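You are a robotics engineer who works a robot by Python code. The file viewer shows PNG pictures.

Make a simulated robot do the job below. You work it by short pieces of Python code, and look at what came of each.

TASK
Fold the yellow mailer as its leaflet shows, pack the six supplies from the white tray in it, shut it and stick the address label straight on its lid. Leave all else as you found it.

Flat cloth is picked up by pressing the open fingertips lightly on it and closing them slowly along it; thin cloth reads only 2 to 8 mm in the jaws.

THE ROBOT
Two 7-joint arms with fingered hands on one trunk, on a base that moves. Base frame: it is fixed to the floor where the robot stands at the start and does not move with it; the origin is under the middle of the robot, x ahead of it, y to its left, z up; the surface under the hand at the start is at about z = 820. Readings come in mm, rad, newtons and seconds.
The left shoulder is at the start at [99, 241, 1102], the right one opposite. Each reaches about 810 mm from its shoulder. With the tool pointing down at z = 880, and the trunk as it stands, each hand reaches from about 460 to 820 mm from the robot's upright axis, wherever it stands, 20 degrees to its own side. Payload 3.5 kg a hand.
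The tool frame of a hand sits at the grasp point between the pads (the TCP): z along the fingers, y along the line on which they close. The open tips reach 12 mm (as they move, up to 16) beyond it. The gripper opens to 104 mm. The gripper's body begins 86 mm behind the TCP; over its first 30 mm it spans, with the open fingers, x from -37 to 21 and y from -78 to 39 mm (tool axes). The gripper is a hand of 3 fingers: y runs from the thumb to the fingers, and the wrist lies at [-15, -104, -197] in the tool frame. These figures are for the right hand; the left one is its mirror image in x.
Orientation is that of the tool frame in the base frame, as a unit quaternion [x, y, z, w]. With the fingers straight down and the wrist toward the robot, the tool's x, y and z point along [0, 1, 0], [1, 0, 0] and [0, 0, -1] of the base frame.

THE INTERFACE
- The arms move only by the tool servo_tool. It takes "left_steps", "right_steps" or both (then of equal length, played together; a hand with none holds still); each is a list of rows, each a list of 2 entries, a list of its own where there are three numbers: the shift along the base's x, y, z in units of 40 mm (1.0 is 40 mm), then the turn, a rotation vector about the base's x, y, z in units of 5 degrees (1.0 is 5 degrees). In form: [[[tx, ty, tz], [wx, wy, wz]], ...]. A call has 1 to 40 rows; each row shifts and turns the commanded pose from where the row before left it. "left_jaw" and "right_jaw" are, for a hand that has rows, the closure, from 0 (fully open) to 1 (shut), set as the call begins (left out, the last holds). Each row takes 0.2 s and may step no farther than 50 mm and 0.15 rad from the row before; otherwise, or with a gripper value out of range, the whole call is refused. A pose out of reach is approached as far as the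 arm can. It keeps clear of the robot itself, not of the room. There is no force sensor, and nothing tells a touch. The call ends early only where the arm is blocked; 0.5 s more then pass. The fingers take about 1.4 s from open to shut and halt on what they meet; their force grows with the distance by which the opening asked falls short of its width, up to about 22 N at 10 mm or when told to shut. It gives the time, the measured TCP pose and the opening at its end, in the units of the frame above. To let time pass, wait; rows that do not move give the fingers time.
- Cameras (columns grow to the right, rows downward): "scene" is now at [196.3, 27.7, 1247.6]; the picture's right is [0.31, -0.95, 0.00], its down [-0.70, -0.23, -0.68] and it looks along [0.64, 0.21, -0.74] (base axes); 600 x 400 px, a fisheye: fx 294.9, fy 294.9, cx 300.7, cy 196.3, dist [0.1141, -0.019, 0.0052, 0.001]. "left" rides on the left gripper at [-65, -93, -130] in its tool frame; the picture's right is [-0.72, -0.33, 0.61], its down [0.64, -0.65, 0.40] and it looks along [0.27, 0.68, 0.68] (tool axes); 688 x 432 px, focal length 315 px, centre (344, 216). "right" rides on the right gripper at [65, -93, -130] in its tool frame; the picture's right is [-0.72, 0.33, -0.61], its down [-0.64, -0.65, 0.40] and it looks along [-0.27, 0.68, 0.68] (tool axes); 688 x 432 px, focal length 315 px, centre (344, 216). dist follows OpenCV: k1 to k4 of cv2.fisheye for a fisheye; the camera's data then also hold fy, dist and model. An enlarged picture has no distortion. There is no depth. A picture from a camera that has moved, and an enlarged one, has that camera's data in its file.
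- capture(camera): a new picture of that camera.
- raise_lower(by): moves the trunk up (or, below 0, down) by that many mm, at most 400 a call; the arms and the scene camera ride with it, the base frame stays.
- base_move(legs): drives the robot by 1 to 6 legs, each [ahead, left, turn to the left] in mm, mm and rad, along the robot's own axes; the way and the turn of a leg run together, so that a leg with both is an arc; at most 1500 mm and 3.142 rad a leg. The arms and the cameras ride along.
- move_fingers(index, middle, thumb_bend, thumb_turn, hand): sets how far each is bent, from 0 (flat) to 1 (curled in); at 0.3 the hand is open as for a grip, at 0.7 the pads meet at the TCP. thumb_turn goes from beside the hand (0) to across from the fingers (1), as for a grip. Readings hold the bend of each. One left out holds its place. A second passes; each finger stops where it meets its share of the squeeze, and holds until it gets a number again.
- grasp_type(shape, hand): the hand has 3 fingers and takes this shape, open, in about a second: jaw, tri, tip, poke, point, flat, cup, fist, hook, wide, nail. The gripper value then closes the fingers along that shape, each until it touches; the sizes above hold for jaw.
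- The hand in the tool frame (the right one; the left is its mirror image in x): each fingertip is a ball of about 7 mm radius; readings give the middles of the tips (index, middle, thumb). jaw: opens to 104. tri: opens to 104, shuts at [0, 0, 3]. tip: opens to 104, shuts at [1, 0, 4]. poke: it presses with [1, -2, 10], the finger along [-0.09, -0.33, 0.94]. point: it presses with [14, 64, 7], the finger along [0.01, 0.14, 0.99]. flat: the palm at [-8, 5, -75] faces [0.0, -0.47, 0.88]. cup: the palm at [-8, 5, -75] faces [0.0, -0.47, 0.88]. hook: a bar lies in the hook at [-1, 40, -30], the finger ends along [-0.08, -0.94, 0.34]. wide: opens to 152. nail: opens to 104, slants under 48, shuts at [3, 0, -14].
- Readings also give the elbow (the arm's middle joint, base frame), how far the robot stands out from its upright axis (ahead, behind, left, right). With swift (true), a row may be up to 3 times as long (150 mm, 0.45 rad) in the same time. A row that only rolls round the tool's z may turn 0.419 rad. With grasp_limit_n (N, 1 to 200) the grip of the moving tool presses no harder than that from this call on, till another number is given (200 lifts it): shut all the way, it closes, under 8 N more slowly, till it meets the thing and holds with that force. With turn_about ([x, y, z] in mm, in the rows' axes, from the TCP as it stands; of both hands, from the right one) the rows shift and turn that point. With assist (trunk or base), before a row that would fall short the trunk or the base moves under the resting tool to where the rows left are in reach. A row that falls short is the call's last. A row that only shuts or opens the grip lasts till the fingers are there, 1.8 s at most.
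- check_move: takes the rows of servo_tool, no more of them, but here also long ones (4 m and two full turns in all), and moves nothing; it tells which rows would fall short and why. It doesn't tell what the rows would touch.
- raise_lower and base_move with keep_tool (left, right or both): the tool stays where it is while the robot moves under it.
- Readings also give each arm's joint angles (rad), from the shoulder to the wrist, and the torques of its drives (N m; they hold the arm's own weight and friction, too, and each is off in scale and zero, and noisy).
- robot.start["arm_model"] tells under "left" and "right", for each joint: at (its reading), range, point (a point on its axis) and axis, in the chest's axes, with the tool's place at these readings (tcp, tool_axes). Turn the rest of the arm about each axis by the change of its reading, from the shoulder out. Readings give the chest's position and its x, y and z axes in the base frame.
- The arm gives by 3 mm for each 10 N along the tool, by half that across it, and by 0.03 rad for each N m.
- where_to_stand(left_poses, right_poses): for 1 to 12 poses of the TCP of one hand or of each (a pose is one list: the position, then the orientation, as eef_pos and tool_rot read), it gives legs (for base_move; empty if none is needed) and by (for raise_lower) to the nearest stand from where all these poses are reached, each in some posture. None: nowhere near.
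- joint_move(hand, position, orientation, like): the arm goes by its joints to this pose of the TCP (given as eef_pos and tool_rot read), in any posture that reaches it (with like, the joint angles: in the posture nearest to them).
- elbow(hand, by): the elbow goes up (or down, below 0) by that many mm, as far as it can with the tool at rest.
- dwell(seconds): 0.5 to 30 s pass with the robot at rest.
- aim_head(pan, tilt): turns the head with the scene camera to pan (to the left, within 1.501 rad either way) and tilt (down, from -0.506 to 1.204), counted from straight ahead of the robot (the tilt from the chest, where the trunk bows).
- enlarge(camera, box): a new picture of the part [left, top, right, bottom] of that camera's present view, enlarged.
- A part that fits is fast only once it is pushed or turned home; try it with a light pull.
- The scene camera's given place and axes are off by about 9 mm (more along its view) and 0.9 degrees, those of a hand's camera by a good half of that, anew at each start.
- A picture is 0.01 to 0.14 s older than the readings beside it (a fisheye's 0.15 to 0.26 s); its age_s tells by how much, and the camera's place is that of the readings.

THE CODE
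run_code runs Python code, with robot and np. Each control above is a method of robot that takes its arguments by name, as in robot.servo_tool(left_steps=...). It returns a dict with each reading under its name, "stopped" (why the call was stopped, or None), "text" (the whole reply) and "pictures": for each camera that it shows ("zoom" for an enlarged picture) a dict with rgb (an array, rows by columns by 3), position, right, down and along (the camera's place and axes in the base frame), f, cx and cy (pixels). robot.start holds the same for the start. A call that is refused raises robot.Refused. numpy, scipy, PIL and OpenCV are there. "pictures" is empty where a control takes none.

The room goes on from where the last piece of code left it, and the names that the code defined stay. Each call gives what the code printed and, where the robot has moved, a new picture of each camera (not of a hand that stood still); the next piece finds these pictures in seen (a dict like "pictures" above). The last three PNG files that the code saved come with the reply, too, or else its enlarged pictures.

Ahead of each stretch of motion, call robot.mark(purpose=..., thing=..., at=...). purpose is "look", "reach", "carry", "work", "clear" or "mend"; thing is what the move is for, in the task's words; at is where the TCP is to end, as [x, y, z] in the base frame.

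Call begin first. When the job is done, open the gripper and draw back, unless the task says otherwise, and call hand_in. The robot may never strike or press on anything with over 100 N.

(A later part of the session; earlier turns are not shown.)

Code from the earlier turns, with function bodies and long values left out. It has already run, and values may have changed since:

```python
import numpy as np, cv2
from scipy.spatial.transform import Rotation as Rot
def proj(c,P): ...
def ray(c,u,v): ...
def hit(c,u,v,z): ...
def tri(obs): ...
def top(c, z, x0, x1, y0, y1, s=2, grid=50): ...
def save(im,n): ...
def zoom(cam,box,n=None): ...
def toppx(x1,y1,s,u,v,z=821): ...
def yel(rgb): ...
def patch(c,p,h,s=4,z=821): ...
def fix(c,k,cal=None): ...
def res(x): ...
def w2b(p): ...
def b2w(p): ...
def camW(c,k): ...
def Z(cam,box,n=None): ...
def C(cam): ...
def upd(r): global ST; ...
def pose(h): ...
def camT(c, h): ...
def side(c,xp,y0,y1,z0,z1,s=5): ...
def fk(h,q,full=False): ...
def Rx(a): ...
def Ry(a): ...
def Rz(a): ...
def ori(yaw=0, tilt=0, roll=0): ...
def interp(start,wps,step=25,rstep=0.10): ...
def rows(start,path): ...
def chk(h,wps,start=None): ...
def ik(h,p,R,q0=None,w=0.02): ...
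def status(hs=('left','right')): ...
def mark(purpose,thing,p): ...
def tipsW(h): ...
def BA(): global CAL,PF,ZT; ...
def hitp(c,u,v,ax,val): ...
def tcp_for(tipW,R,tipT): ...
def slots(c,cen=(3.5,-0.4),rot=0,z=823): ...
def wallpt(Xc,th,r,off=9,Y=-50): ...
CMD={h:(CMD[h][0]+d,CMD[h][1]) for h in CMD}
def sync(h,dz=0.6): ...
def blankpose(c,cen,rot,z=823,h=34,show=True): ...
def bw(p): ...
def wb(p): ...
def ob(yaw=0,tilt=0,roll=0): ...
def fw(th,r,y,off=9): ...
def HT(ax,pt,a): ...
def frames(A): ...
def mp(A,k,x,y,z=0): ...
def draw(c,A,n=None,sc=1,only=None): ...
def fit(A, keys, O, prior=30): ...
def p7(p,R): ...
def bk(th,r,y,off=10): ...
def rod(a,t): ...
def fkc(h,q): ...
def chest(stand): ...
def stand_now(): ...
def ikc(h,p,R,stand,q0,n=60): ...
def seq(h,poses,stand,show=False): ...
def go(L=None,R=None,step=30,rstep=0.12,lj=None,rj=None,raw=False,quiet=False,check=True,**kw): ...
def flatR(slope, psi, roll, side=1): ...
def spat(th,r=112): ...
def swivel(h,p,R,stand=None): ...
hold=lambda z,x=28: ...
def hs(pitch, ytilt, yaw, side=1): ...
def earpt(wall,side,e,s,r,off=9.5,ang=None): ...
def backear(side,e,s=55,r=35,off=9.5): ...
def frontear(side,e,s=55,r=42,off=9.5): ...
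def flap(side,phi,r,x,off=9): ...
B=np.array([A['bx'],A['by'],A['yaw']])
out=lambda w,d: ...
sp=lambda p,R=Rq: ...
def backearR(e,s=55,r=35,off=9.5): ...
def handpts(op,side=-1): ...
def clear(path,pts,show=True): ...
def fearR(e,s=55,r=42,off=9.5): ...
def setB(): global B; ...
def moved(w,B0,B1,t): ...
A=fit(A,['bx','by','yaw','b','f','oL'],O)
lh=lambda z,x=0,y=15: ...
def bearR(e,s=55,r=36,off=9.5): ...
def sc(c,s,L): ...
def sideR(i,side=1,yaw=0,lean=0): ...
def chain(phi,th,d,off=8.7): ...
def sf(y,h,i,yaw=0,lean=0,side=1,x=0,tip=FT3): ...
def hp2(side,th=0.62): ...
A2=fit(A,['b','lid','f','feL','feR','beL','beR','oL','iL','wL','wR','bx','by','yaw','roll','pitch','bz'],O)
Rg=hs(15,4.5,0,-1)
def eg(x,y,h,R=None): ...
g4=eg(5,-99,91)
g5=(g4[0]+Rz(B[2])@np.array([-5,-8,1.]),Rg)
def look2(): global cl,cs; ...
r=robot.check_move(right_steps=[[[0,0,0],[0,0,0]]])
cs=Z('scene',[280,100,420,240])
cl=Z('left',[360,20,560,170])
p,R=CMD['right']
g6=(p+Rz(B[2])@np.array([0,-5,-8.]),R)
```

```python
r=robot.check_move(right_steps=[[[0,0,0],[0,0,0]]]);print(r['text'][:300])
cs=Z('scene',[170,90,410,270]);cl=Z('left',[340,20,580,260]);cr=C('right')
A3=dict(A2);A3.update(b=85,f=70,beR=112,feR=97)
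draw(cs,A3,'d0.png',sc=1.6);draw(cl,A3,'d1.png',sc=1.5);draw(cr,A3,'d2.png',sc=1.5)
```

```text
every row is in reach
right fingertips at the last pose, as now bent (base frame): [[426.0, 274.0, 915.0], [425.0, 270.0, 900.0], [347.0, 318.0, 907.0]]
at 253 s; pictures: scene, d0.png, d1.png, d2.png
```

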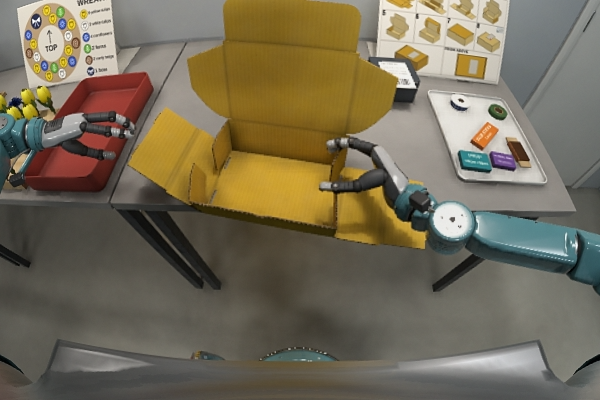

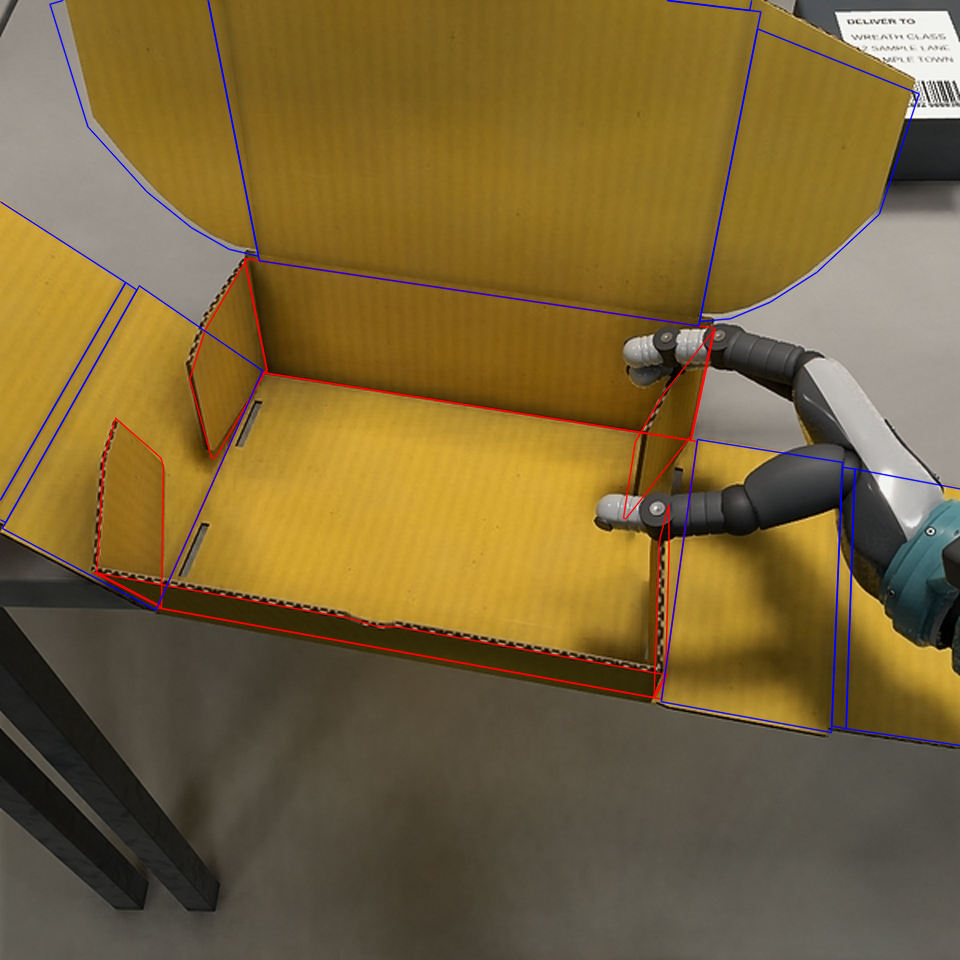

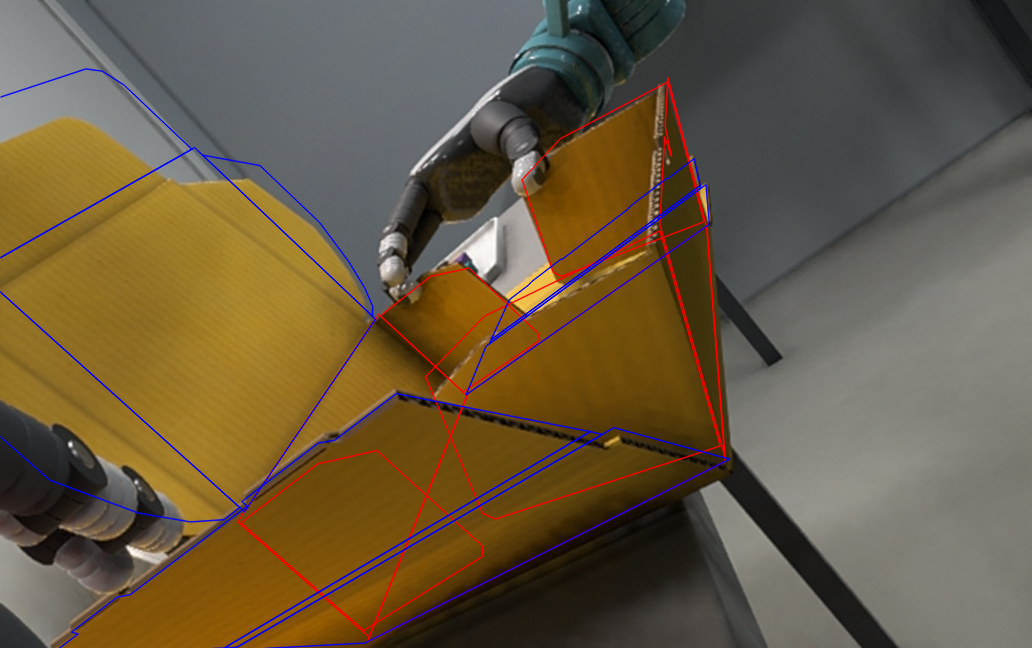

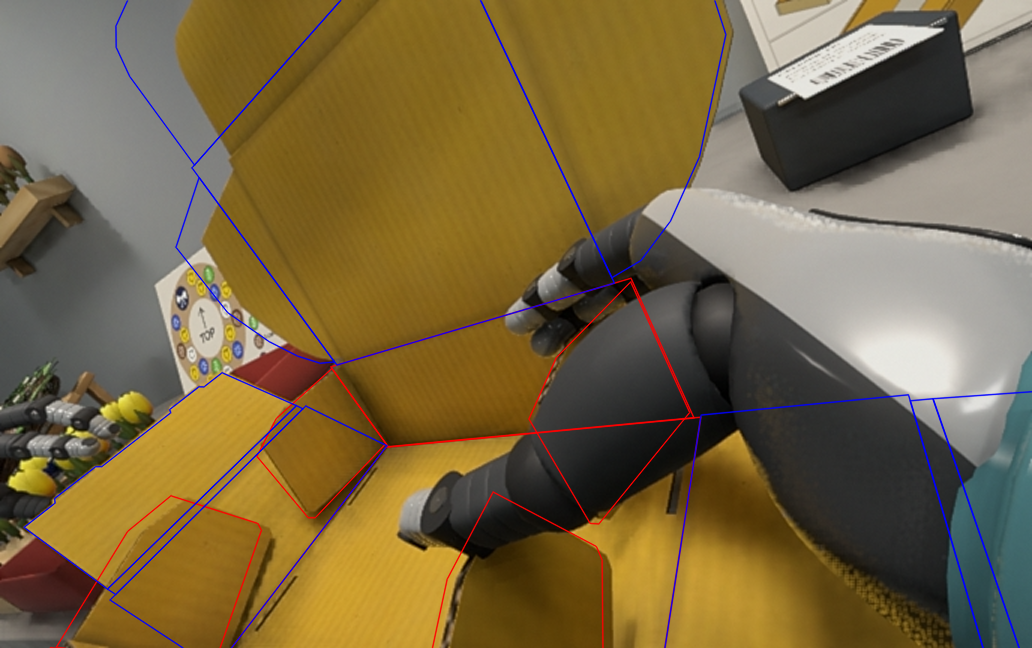

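```python
def about(w,pW,Rd,d=(0,0,0)): return (np.asarray(pW)+Rd@(w[0]-pW)+np.asarray(d,float),Rd@w[1])
piv=bw([48,-112,821.5+86]);axB=Rz(B[2])@np.array([0,1.,0])
g7=about(CMD['right'],piv,Rot.from_rotvec(-np.radians(9)*axB).as_matrix(),Rz(B[2])@np.array([0,0,0.]))
for w in (CMD['right'],g7): print((wb(w[0]+w[1]@[-10,45.7,3.6])-[0,0,821.5]).round(1),(wb(w[0]+w[1]@[0,-44.6,4])-[0,0,821.5]).round(1))
go(R=[g7],rstep=0.025,rj=0.54)
look2()
```

```text
[ 48.6 -97.6  79.3] [-42.2 -96.5  82. ]
[ 49.7 -97.6  79.5] [-40.4 -96.5  67.9]
right p [-161.7, -98.6, 906.8] err [3.3, -0.6, 6.1] [0.1, -0.2, -0.3] w 57.9 bend [0.44, 0.44, 0.54, 0.96]
   tipsW [[-123.1, -99.6, 920.4], [-120.1, -105.2, 907.0], [-192.6, -87.4, 905.7]] tipsT [[5.5, 40.3, 4.0], [-9.2, 41.0, 2.8], [7.8, -31.7, 4.2]]
   q [0.82, 0.9, -1.41, 1.98, 1.99, 0.48, 0.14] tq [-0.41, 5.47, -2.91, -0.47, 0.3, -1.74, -0.56] elb [-425.0, -506.0, 1010.0]
[ 48.2 -98.5  85.5] [-26.3 -93.8  84.2]
at 255 s; pictures: scene, right, z1.png, z2.png
```

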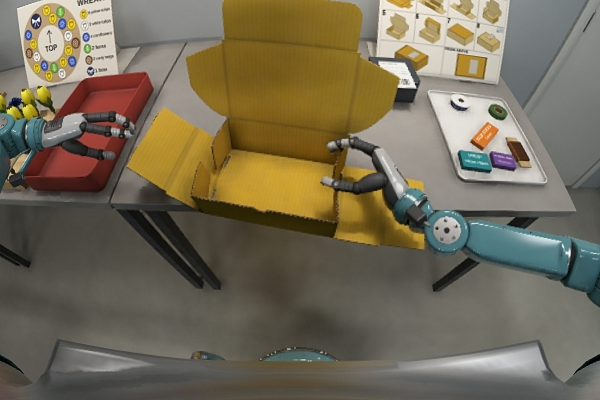

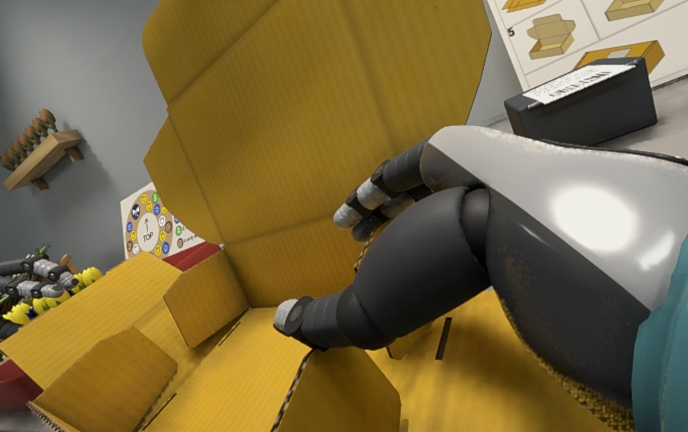

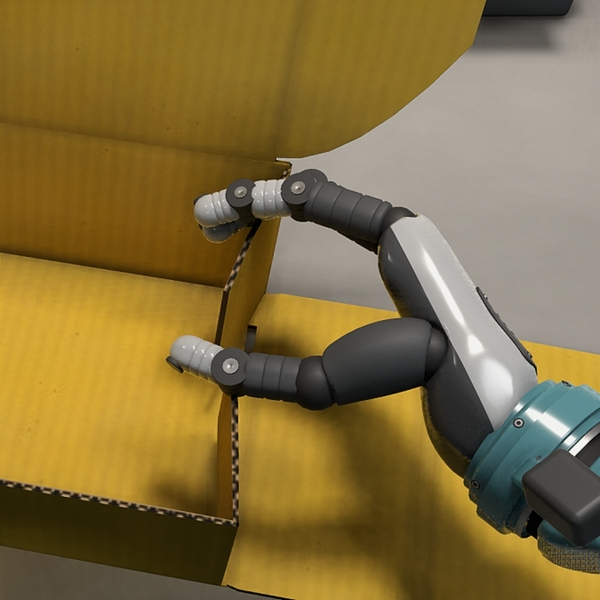

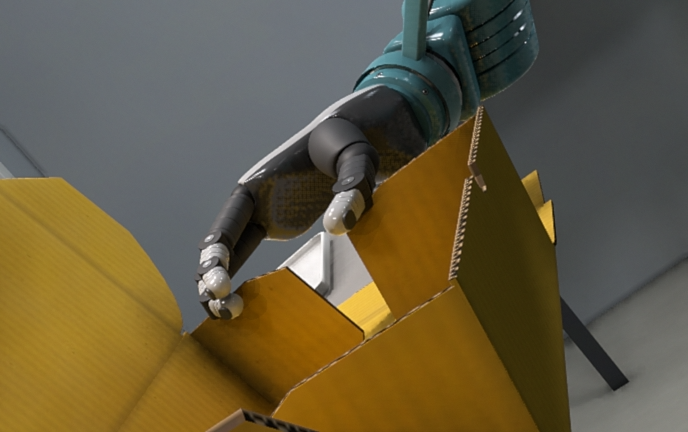

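```python
cs=Z('scene',[120,60,400,270]);cl=C('left');cr=C('right')
A3=dict(A2);A3.update(b=84,lid=-5,f=83,beR=104,feR=95)
draw(cs,A3,'d0.png',sc=1.6);draw(cl,A3,'d1.png',sc=1.5);draw(cr,A3,'d2.png',sc=1.5)
```

```text
at 255 s; pictures: d0.png, d1.png, d2.png
```

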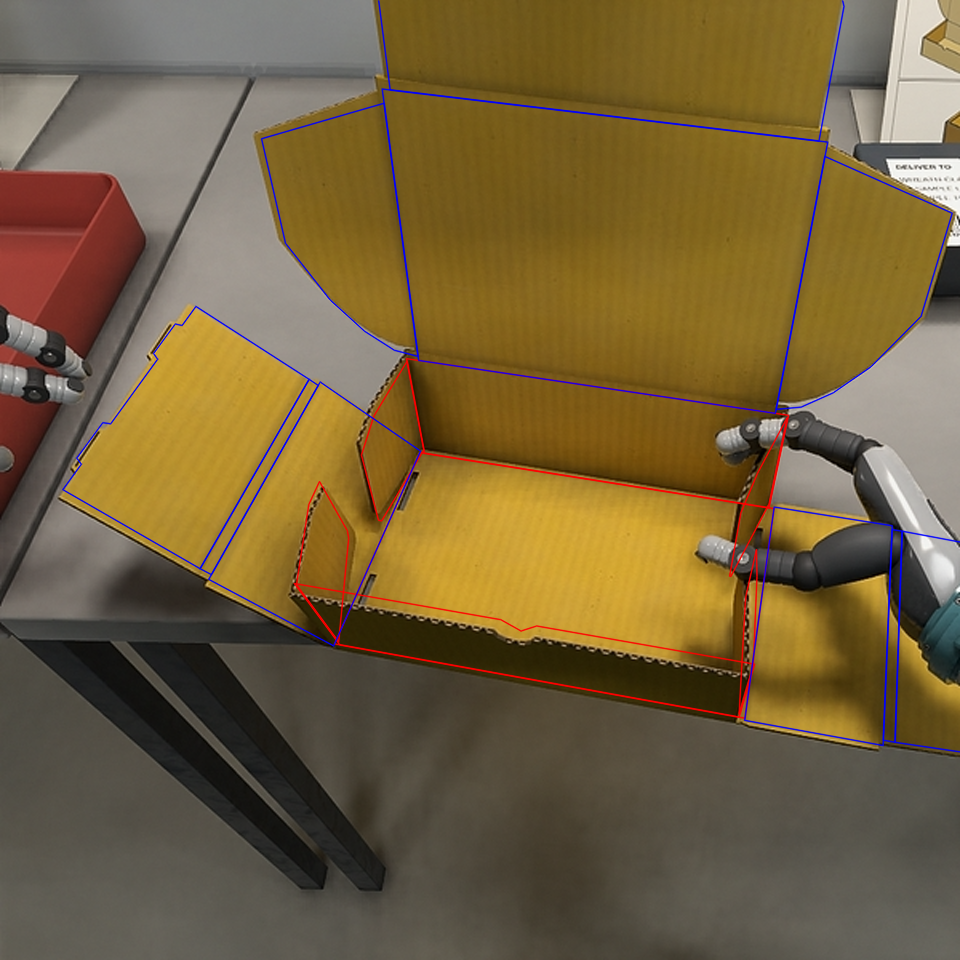

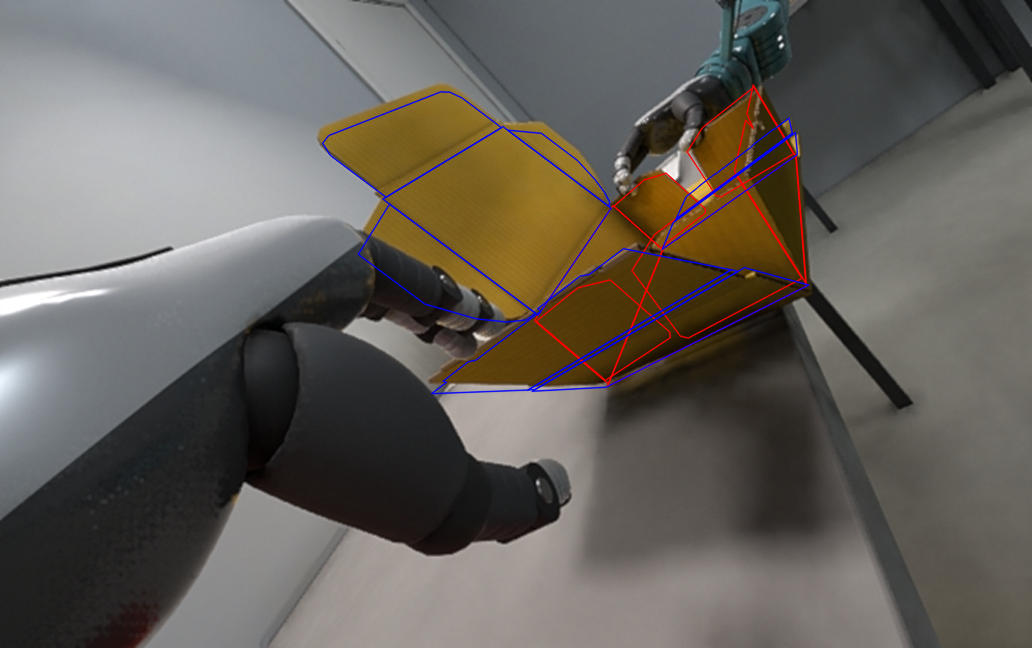

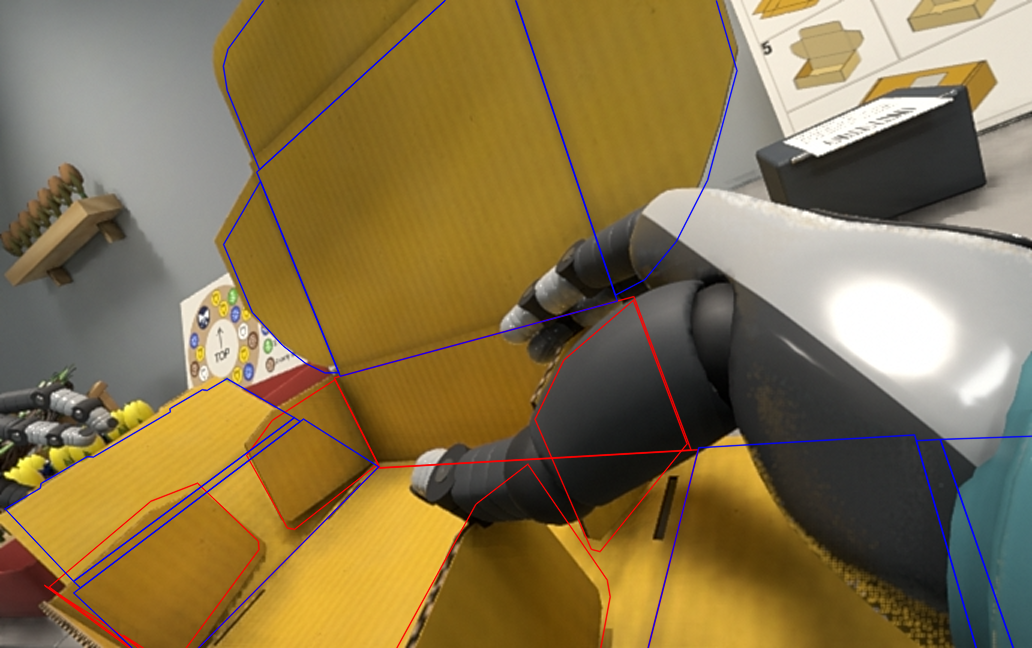

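```python
O=sc(cs,1.6,[(376,76,'lid',331,119.5),(829,129,'lid',331,-119.5),(292,593,'f',-167.5,128),(749,675,'f',-167.5,-128),(59,494,'iL',-79,302),(192,305,'iL',79,302),(321,487,'feL',-150,207.5),(878,749,'oR',-85.5,-215),(408,490,'base',44.5,125),(254,133,'wL',300,193),(421,449,'base',84,131.5),(378,519,'beL',92,207.5),(358,443,'beL',150,207.5),(742,722,'base',-84,-131.5),(336,646,'base',-84,131.5),(406,350,'b',167,128),(789,407,'b',167,-128),(207,588,'oL',-85.5,215)])+\
  sc(cr,1.5,[(335,368,'b',167,128),(377,461,'base',84,131.5),(215,242,'wL',300,193),(666,508,'base',44.5,-125),(41,605,'f',-167.5,128),(198,500,'feL',-150,207.5),(246,441,'beL',150,207.5)])+\
  sc(cl,1.5,[(761,88,'f',-167.5,-128),(747,178,'f',-167.5,128),(811,293,'base',-84,131.5),(608,381,'base',84,131.5),(430,380,'iL',79,302),(629,249,'iL',-79,302),(546,122,'wR',300,-193),(610,200,'b',167,-128)])
A2=fit(A3,['b','lid','f','feL','beL','oL','iL','wL','wR','bx','by','yaw','roll','pitch','bz'],O)
```

```text
{'b': np.float64(78.5), 'lid': np.float64(-2.1), 'f': np.float64(83.3), 'feL': np.float64(77.5), 'beL': np.float64(88.3), 'oL': np.float64(40.8), 'iL': np.float64(6.0), 'wL': np.float64(11.4), 'wR': np.float64(1.4), 'bx': np.float64(-150.5), 'by': np.float64(1.0), 'yaw': np.float64(-10.7), 'roll': np.float64(0.0), 'pitch': np.float64(-2.5), 'bz': np.float64(824.7)} res [2.0, 1.4, -0.9, 0.6, -0.4, 0.4, -0.5, 1.0, 2.1, 3.6, -0.1, -0.7, 0.2, -0.4, 0.9, 1.0, 1.3, 0.7, 0.6, 0.4, -1.1, -0.8, -0.5, -4.5, 1.7, -0.0, -0.2, 0.3, -0.5, 0.2, 0.4, -0.1, 0.5, -0.1, 0.3, -0.4, -0.1, 2.0, -1.1, 1.4, -0.1, -1.0, -1.8, -1.4, 1.7, -3.6, -0.9, -8.2, -0.6, 1.6, 0.3, -3.0, -0.6, -1.2, -0.7, 0.9, -3.2, 1.4, -0.2, 1.3, 6.2, -1.1, -2.3, -0.6, -0.8, 1.7]
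at 255 s; pictures: none, as the robot has not moved
```

```python
piv=bw([-36,-118,821.5+80])
g8=about(CMD['right'],piv,Rot.from_rotvec(np.radians(3.5)*axB).as_matrix(),Rz(B[2])@np.array([-4,0,0.5]))
go(R=[g8],rstep=0.011,rj=0.62)
cs=Z('scene',[120,60,400,270]);cl=Z('left',[360,20,580,240]);cr=C('right')
A3=dict(A2);A3.update(b=85,f=84,pitch=0,bz=824)
draw(cs,A3,'d0.png',sc=1.6);draw(cl,A3,'d1.png',sc=1.5)
```

```text
right p [-163.7, -99.1, 910.2] err [5.3, -1.7, 11.3] [-0.0, -0.8, -0.3] w 61.6 bend [0.48, 0.49, 0.42, 0.98]
   tipsW [[-129.0, -99.0, 922.0], [-127.7, -103.8, 905.4], [-199.1, -89.5, 904.4]] tipsT [[6.6, 35.9, 4.1], [-10.7, 34.8, 4.1], [1.9, -36.9, 3.3]]
   q [0.85, 0.91, -1.43, 2.01, 2.1, 0.48, 0.09] tq [-4.37, 7.29, -8.06, -2.45, 1.05, -2.55, -0.98] elb [-421.0, -509.0, 1016.0]
at 257 s; pictures: scene, right, d0.png, d1.png
```

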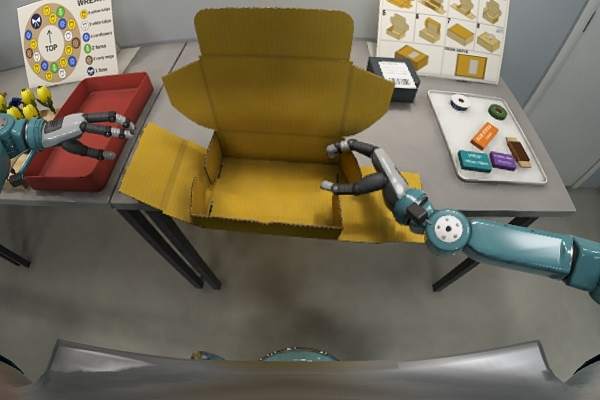

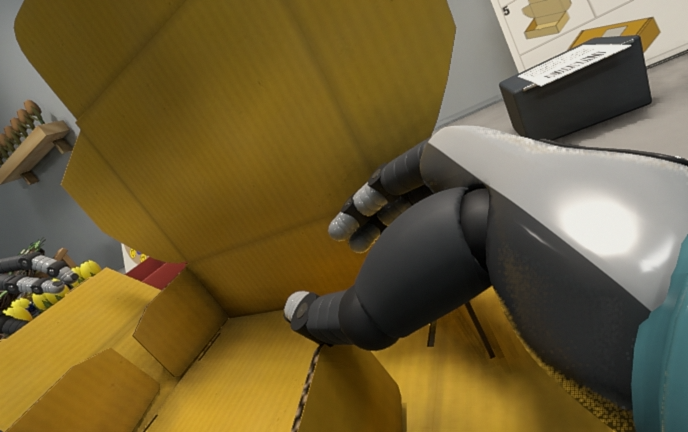

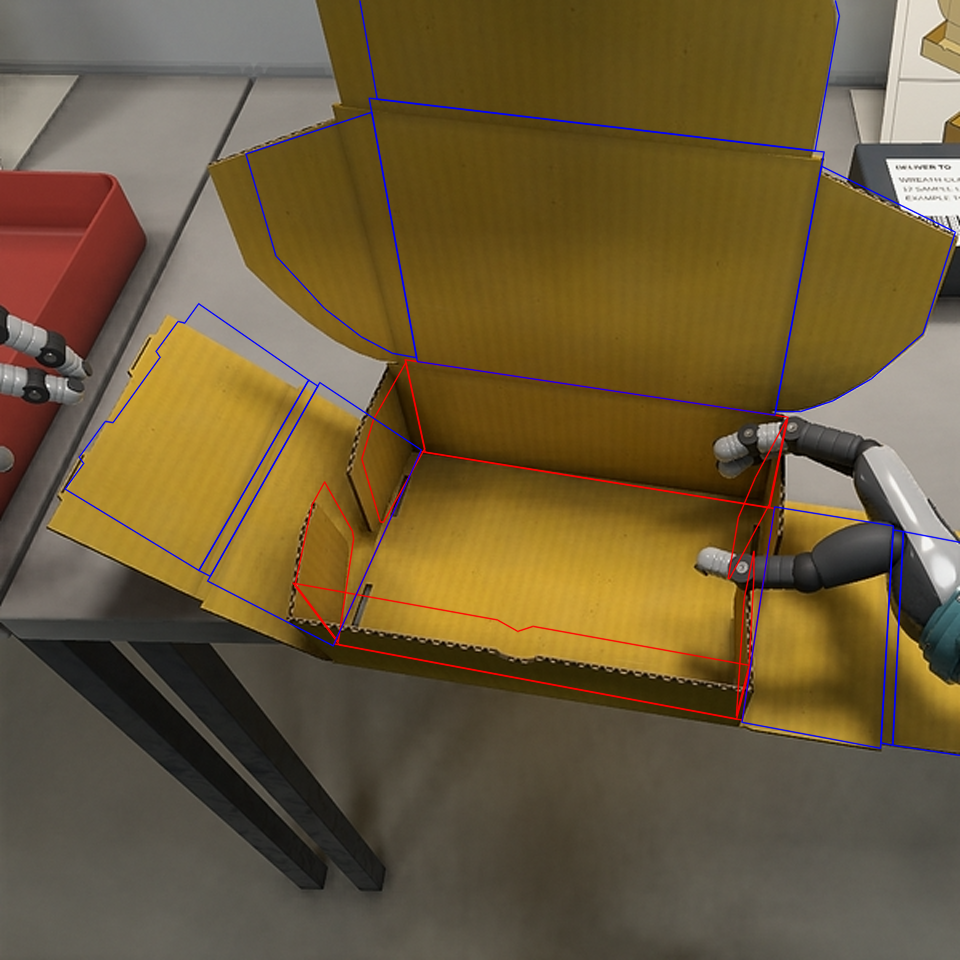

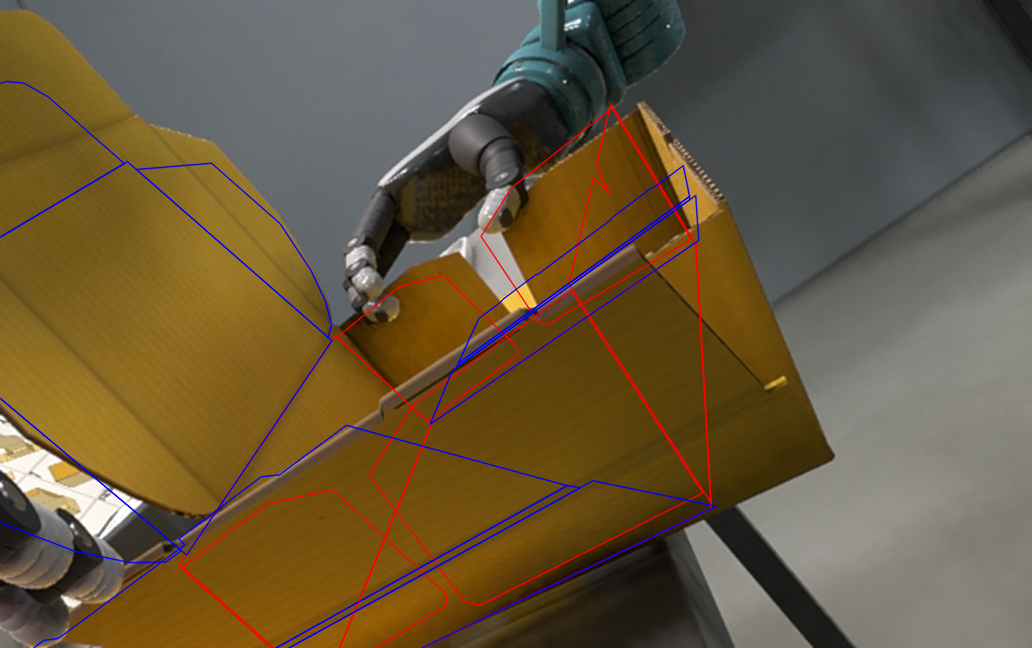

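```python
cs=Z('scene',[110,60,430,290]);cl=C('left');cr=C('right')
save(cv2.resize(cs['rgb'],None,fx=1.6,fy=1.6,interpolation=cv2.INTER_CUBIC),'d0.png');save(cv2.resize(cl['rgb'],None,fx=1.5,fy=1.5,interpolation=cv2.INTER_CUBIC),'d1.png');save(cv2.resize(cr['rgb'],None,fx=1.5,fy=1.5,interpolation=cv2.INTER_CUBIC),'d2.png')
```

```text
at 257 s; pictures: d0.png, d1.png, d2.png
```

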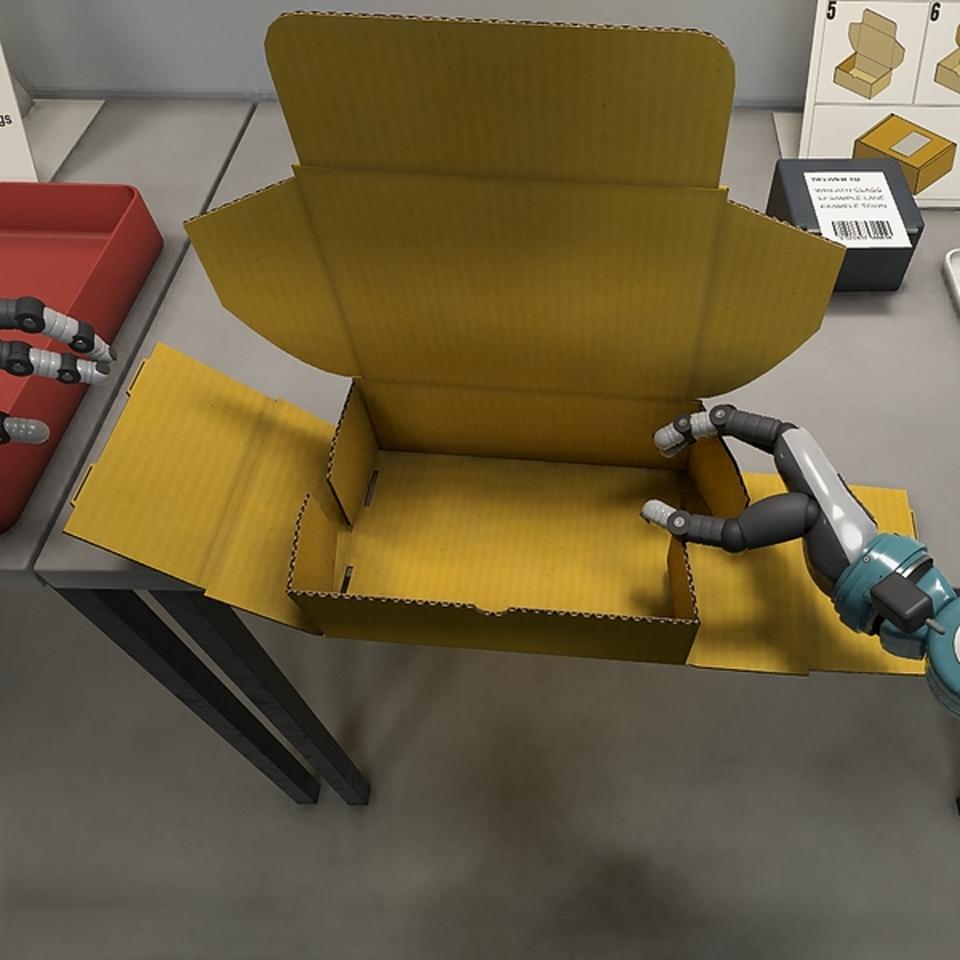

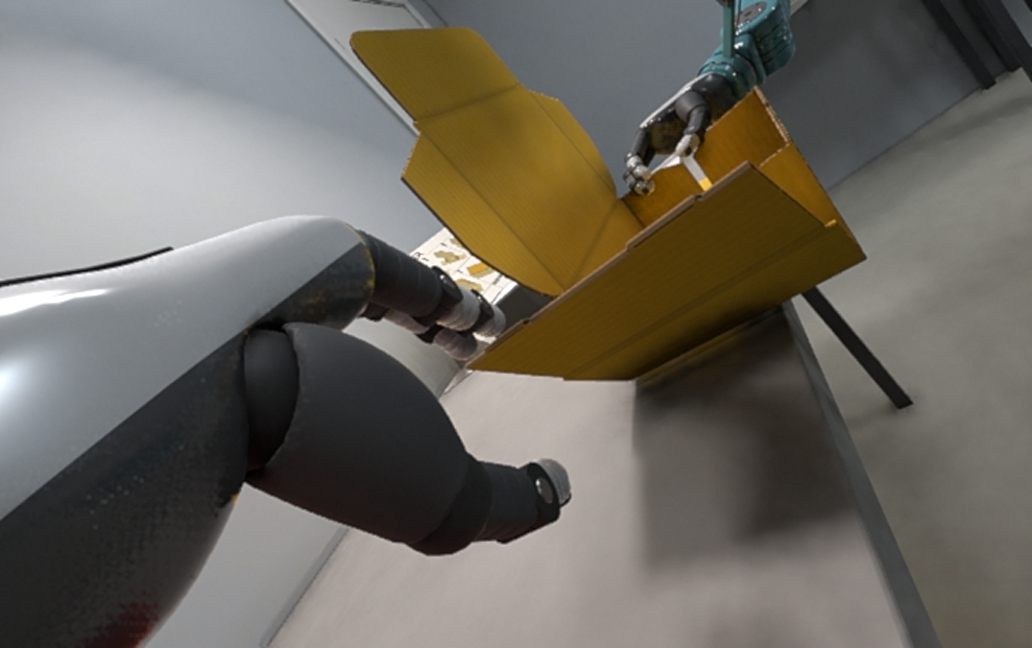

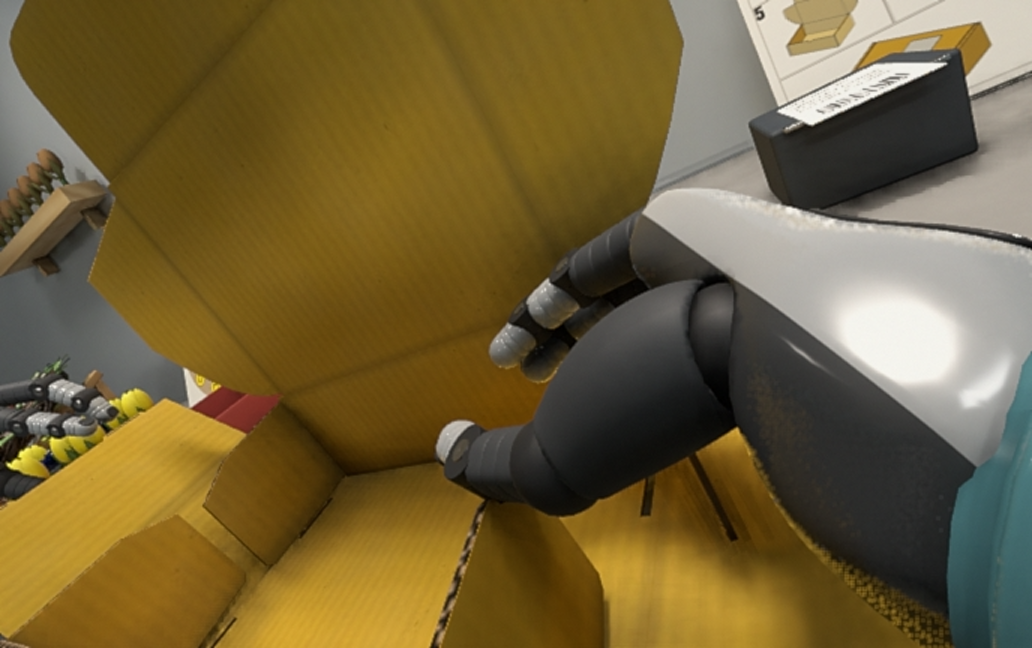

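```python
O=sc(cs,1.6,[(293,165,'lid',331,119.5),(727,188,'lid',331,-119.5),(288,590,'f',-167.5,128),(699,621,'f',-167.5,-128),(63,531,'iL',-79,302),(159,342,'iL',79,302),(308,495,'feL',-150,207.5),(808,675,'oR',-85.5,-215),(371,489,'base',44.5,125),(183,221,'wL',300,193),(846,248,'wR',300,-193),(379,449,'base',84,131.5),(350,524,'beL',92,207.5),(329,483,'beL',150,207.5),(688,665,'base',-84,-131.5),(322,636,'base',-84,131.5),(355,377,'b',167,128),(702,401,'b',167,-128),(204,596,'oL',-85.5,215),(906,490,'iR',79,-302),(749,501,'beR',150,-207.5)])+\
  sc(cr,1.5,[(283,396,'b',167,128),(344,475,'base',84,131.5),(89,280,'wL',300,193),(180,516,'feL',-150,207.5),(204,505,'beL',150,207.5),(163,400,'iL',79,302),(733,540,'beR',92,-207.5),(683,44,'wR',240,-193),(109,185,'lid',331,119.5)])+\
  sc(cl,1.5,[(758,87,'f',-167.5,-128),(791,142,'f',-167.5,128),(866,258,'base',-84,131.5),(633,379,'base',84,131.5),(467,368,'iL',79,302),(749,161,'iL',-79,302),(559,99,'wR',300,-193),(402,178,'wL',300,193),(414,121,'lid',331,119.5)])
A2=fit(A3,['b','lid','f','feL','beL','beR','oL','iL','wL','wR','oR','bx','by','yaw','roll','pitch','bz'],O)
draw(cs,A2,'d0.png',sc=1.6);draw(cl,A2,'d1.png',sc=1.5);draw(cr,A2,'d2.png',sc=1.5)
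r=robot.check_move(right_steps=[[[0,0,0],[0,0,0]]]);print(r['text'][:300])
for k,xy in (('base',(84,131.5)),('base',(-84,131.5)),('base',(84,-131.5)),('base',(-84,-131.5))): print(xy,mp(A2,k,*xy).round(1))
```

```text
{'b': np.float64(89.7), 'lid': np.float64(0.3), 'f': np.float64(87.3), 'feL': np.float64(80.4), 'beL': np.float64(87.7), 'beR': np.float64(64.2), 'oL': np.float64(40.3), 'iL': np.float64(5.2), 'wL': np.float64(8.6), 'wR': np.float64(-2.8), 'oR': np.float64(2.4), 'bx': np.float64(-166.9), 'by': np.float64(5.8), 'yaw': np.float64(-4.1), 'roll': np.float64(0.4), 'pitch': np.float64(-2.5), 'bz': np.float64(821.6)} res [2.0, 6.9, -0.3, 9.0, 0.4, -2.6, -0.3, -1.3, 1.2, 0.1, 1.2, 0.4, 0.7, -1.4, -0.1, 0.3, 0.6, 0.8, 1.9, 5.0, -0.7, 3.9, -2.5, 1.2, 0.2, 1.4, 0.3, -0.9, -0.1, 0.3, 0.4, -0.6, -0.3, 2.5, -0.5, 2.8, 0.2, -0.4, -0.1, -0.1, -1.7, 1.7, -2.9, -0.4, -0.2, 0.6, 0.3, -2.6, -7.1, -0.2, -3.1, -2.8, 0.5, -0.2, 0.1, -2.2, -2.3, -0.8, 0.8, 0.9, 0.4, -0.6, -0.7, -2.0, -0.1, 1.6, -1.9, -0.8, -1.8, -2.3, 4.3, 0.5, -0.8, 1.7, -2.5, -2.9, 0.0, 1.4]
every row is in reach
right fingertips at the last pose, as now bent (base frame): [[405.0, 285.0, 907.0], [409.0, 278.0, 893.0], [364.0, 306.0, 900.0]]
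(84, 131.5) [-73.9 131.  826.1]
(-84, 131.5) [-241.3  142.9  818.9]
(84, -131.5) [ -92.5 -131.3  824.3]
(-84, -131.5) [-259.9 -119.4  817.1]
at 257 s; pictures: scene, right, d0.png, d1.png, d2.png
```

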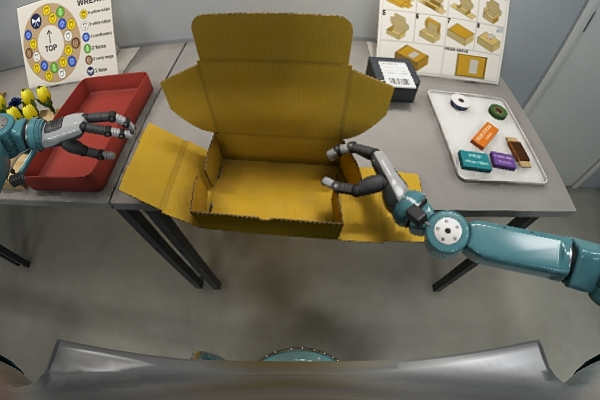

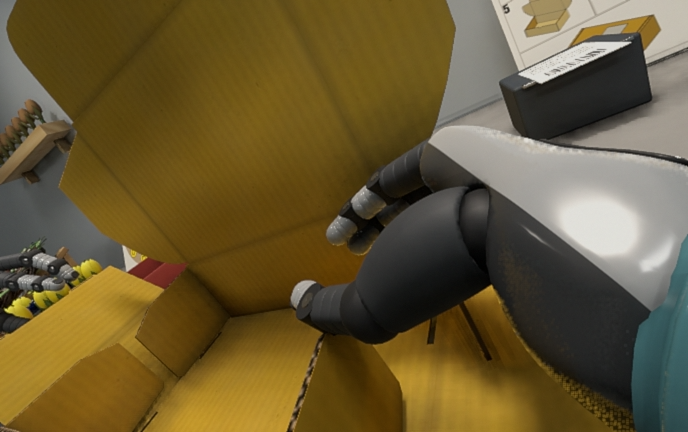

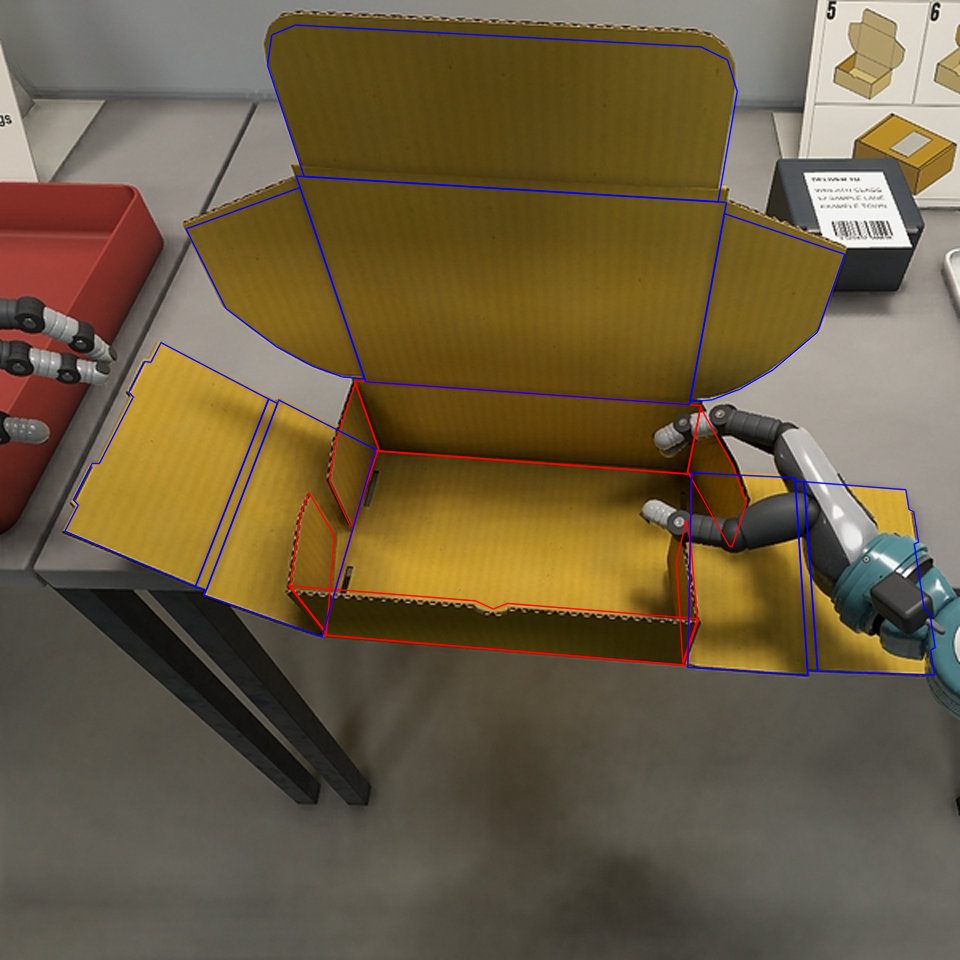

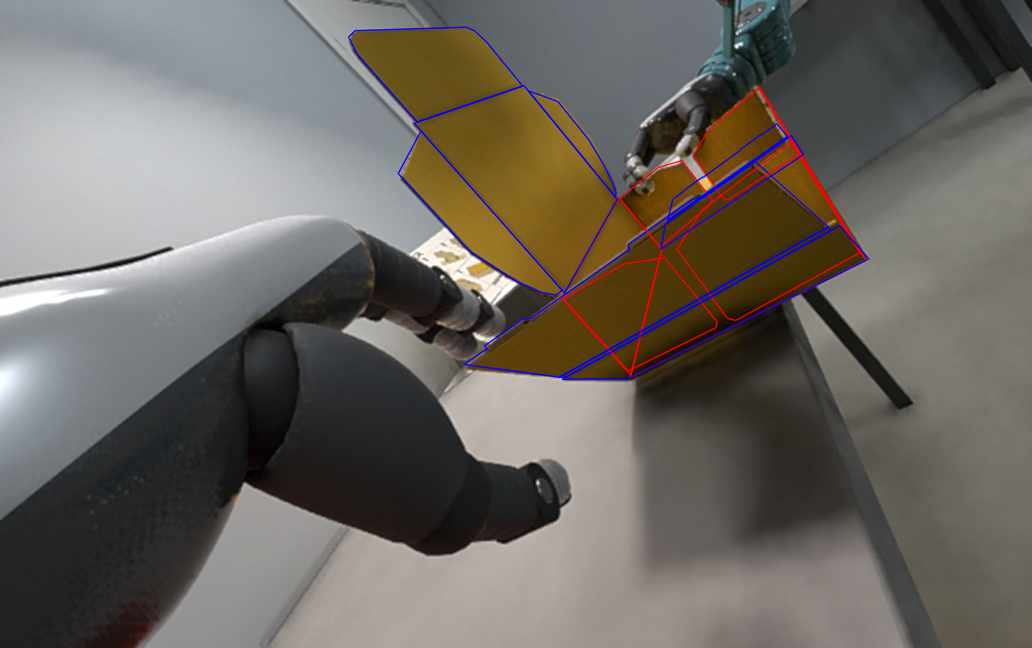

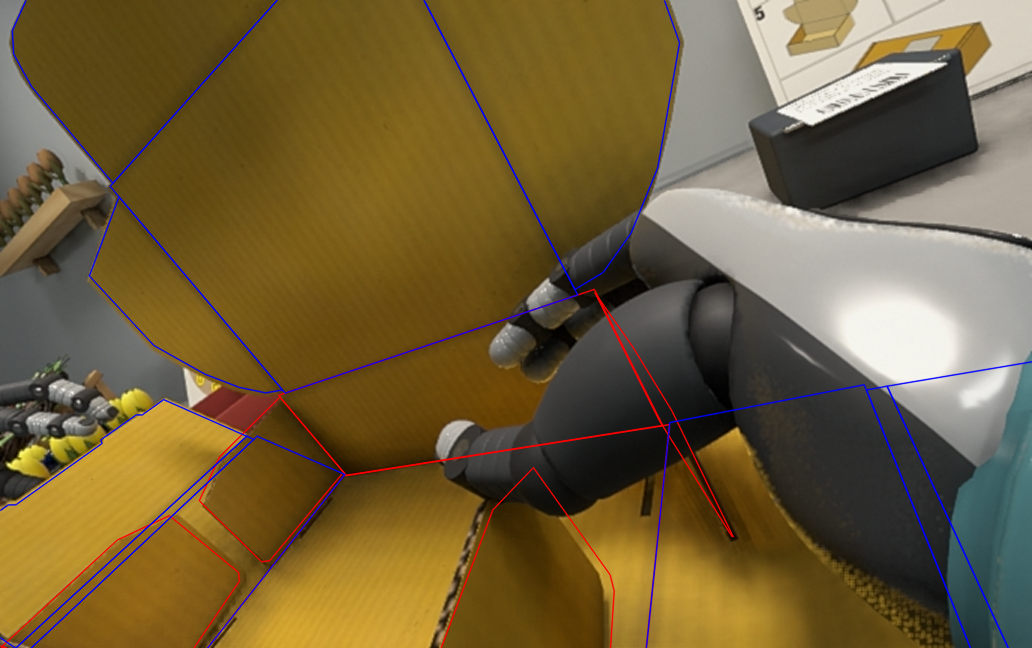

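```python
A.update(A2);setB()
p,R=CMD['right']
go(R=[(p+[7,0,3.5],R,2)])
def look3(A_):
    global cs,cl,cr
    cs=Z('scene',[110,60,430,290]);cl=C('left');cr=C('right')
    draw(cs,A_,'d0.png',sc=1.6);draw(cl,A_,'d1.png',sc=1.5);draw(cr,A_,'d2.png',sc=1.5)
look3(A)
```

```text
right p [-161.2, -97.9, 905.1] err [0.9, -0.6, 2.7] [-0.3, 0.0, 0.0] w 51.6 bend [0.48, 0.48, 0.53, 0.98]
   tipsW [[-126.8, -98.3, 915.9], [-124.3, -102.3, 900.1], [-191.3, -89.1, 903.5]] tipsT [[5.9, 35.4, 3.5], [-10.5, 35.7, 4.3], [4.7, -30.9, 2.9]]
   q [0.85, 0.91, -1.43, 2.0, 2.1, 0.46, 0.1] tq [4.68, 4.04, 1.22, 1.55, 0.05, -0.66, -0.23] elb [-421.0, -505.0, 1017.0]
at 258 s; pictures: scene, right, d0.png, d1.png, d2.png
```

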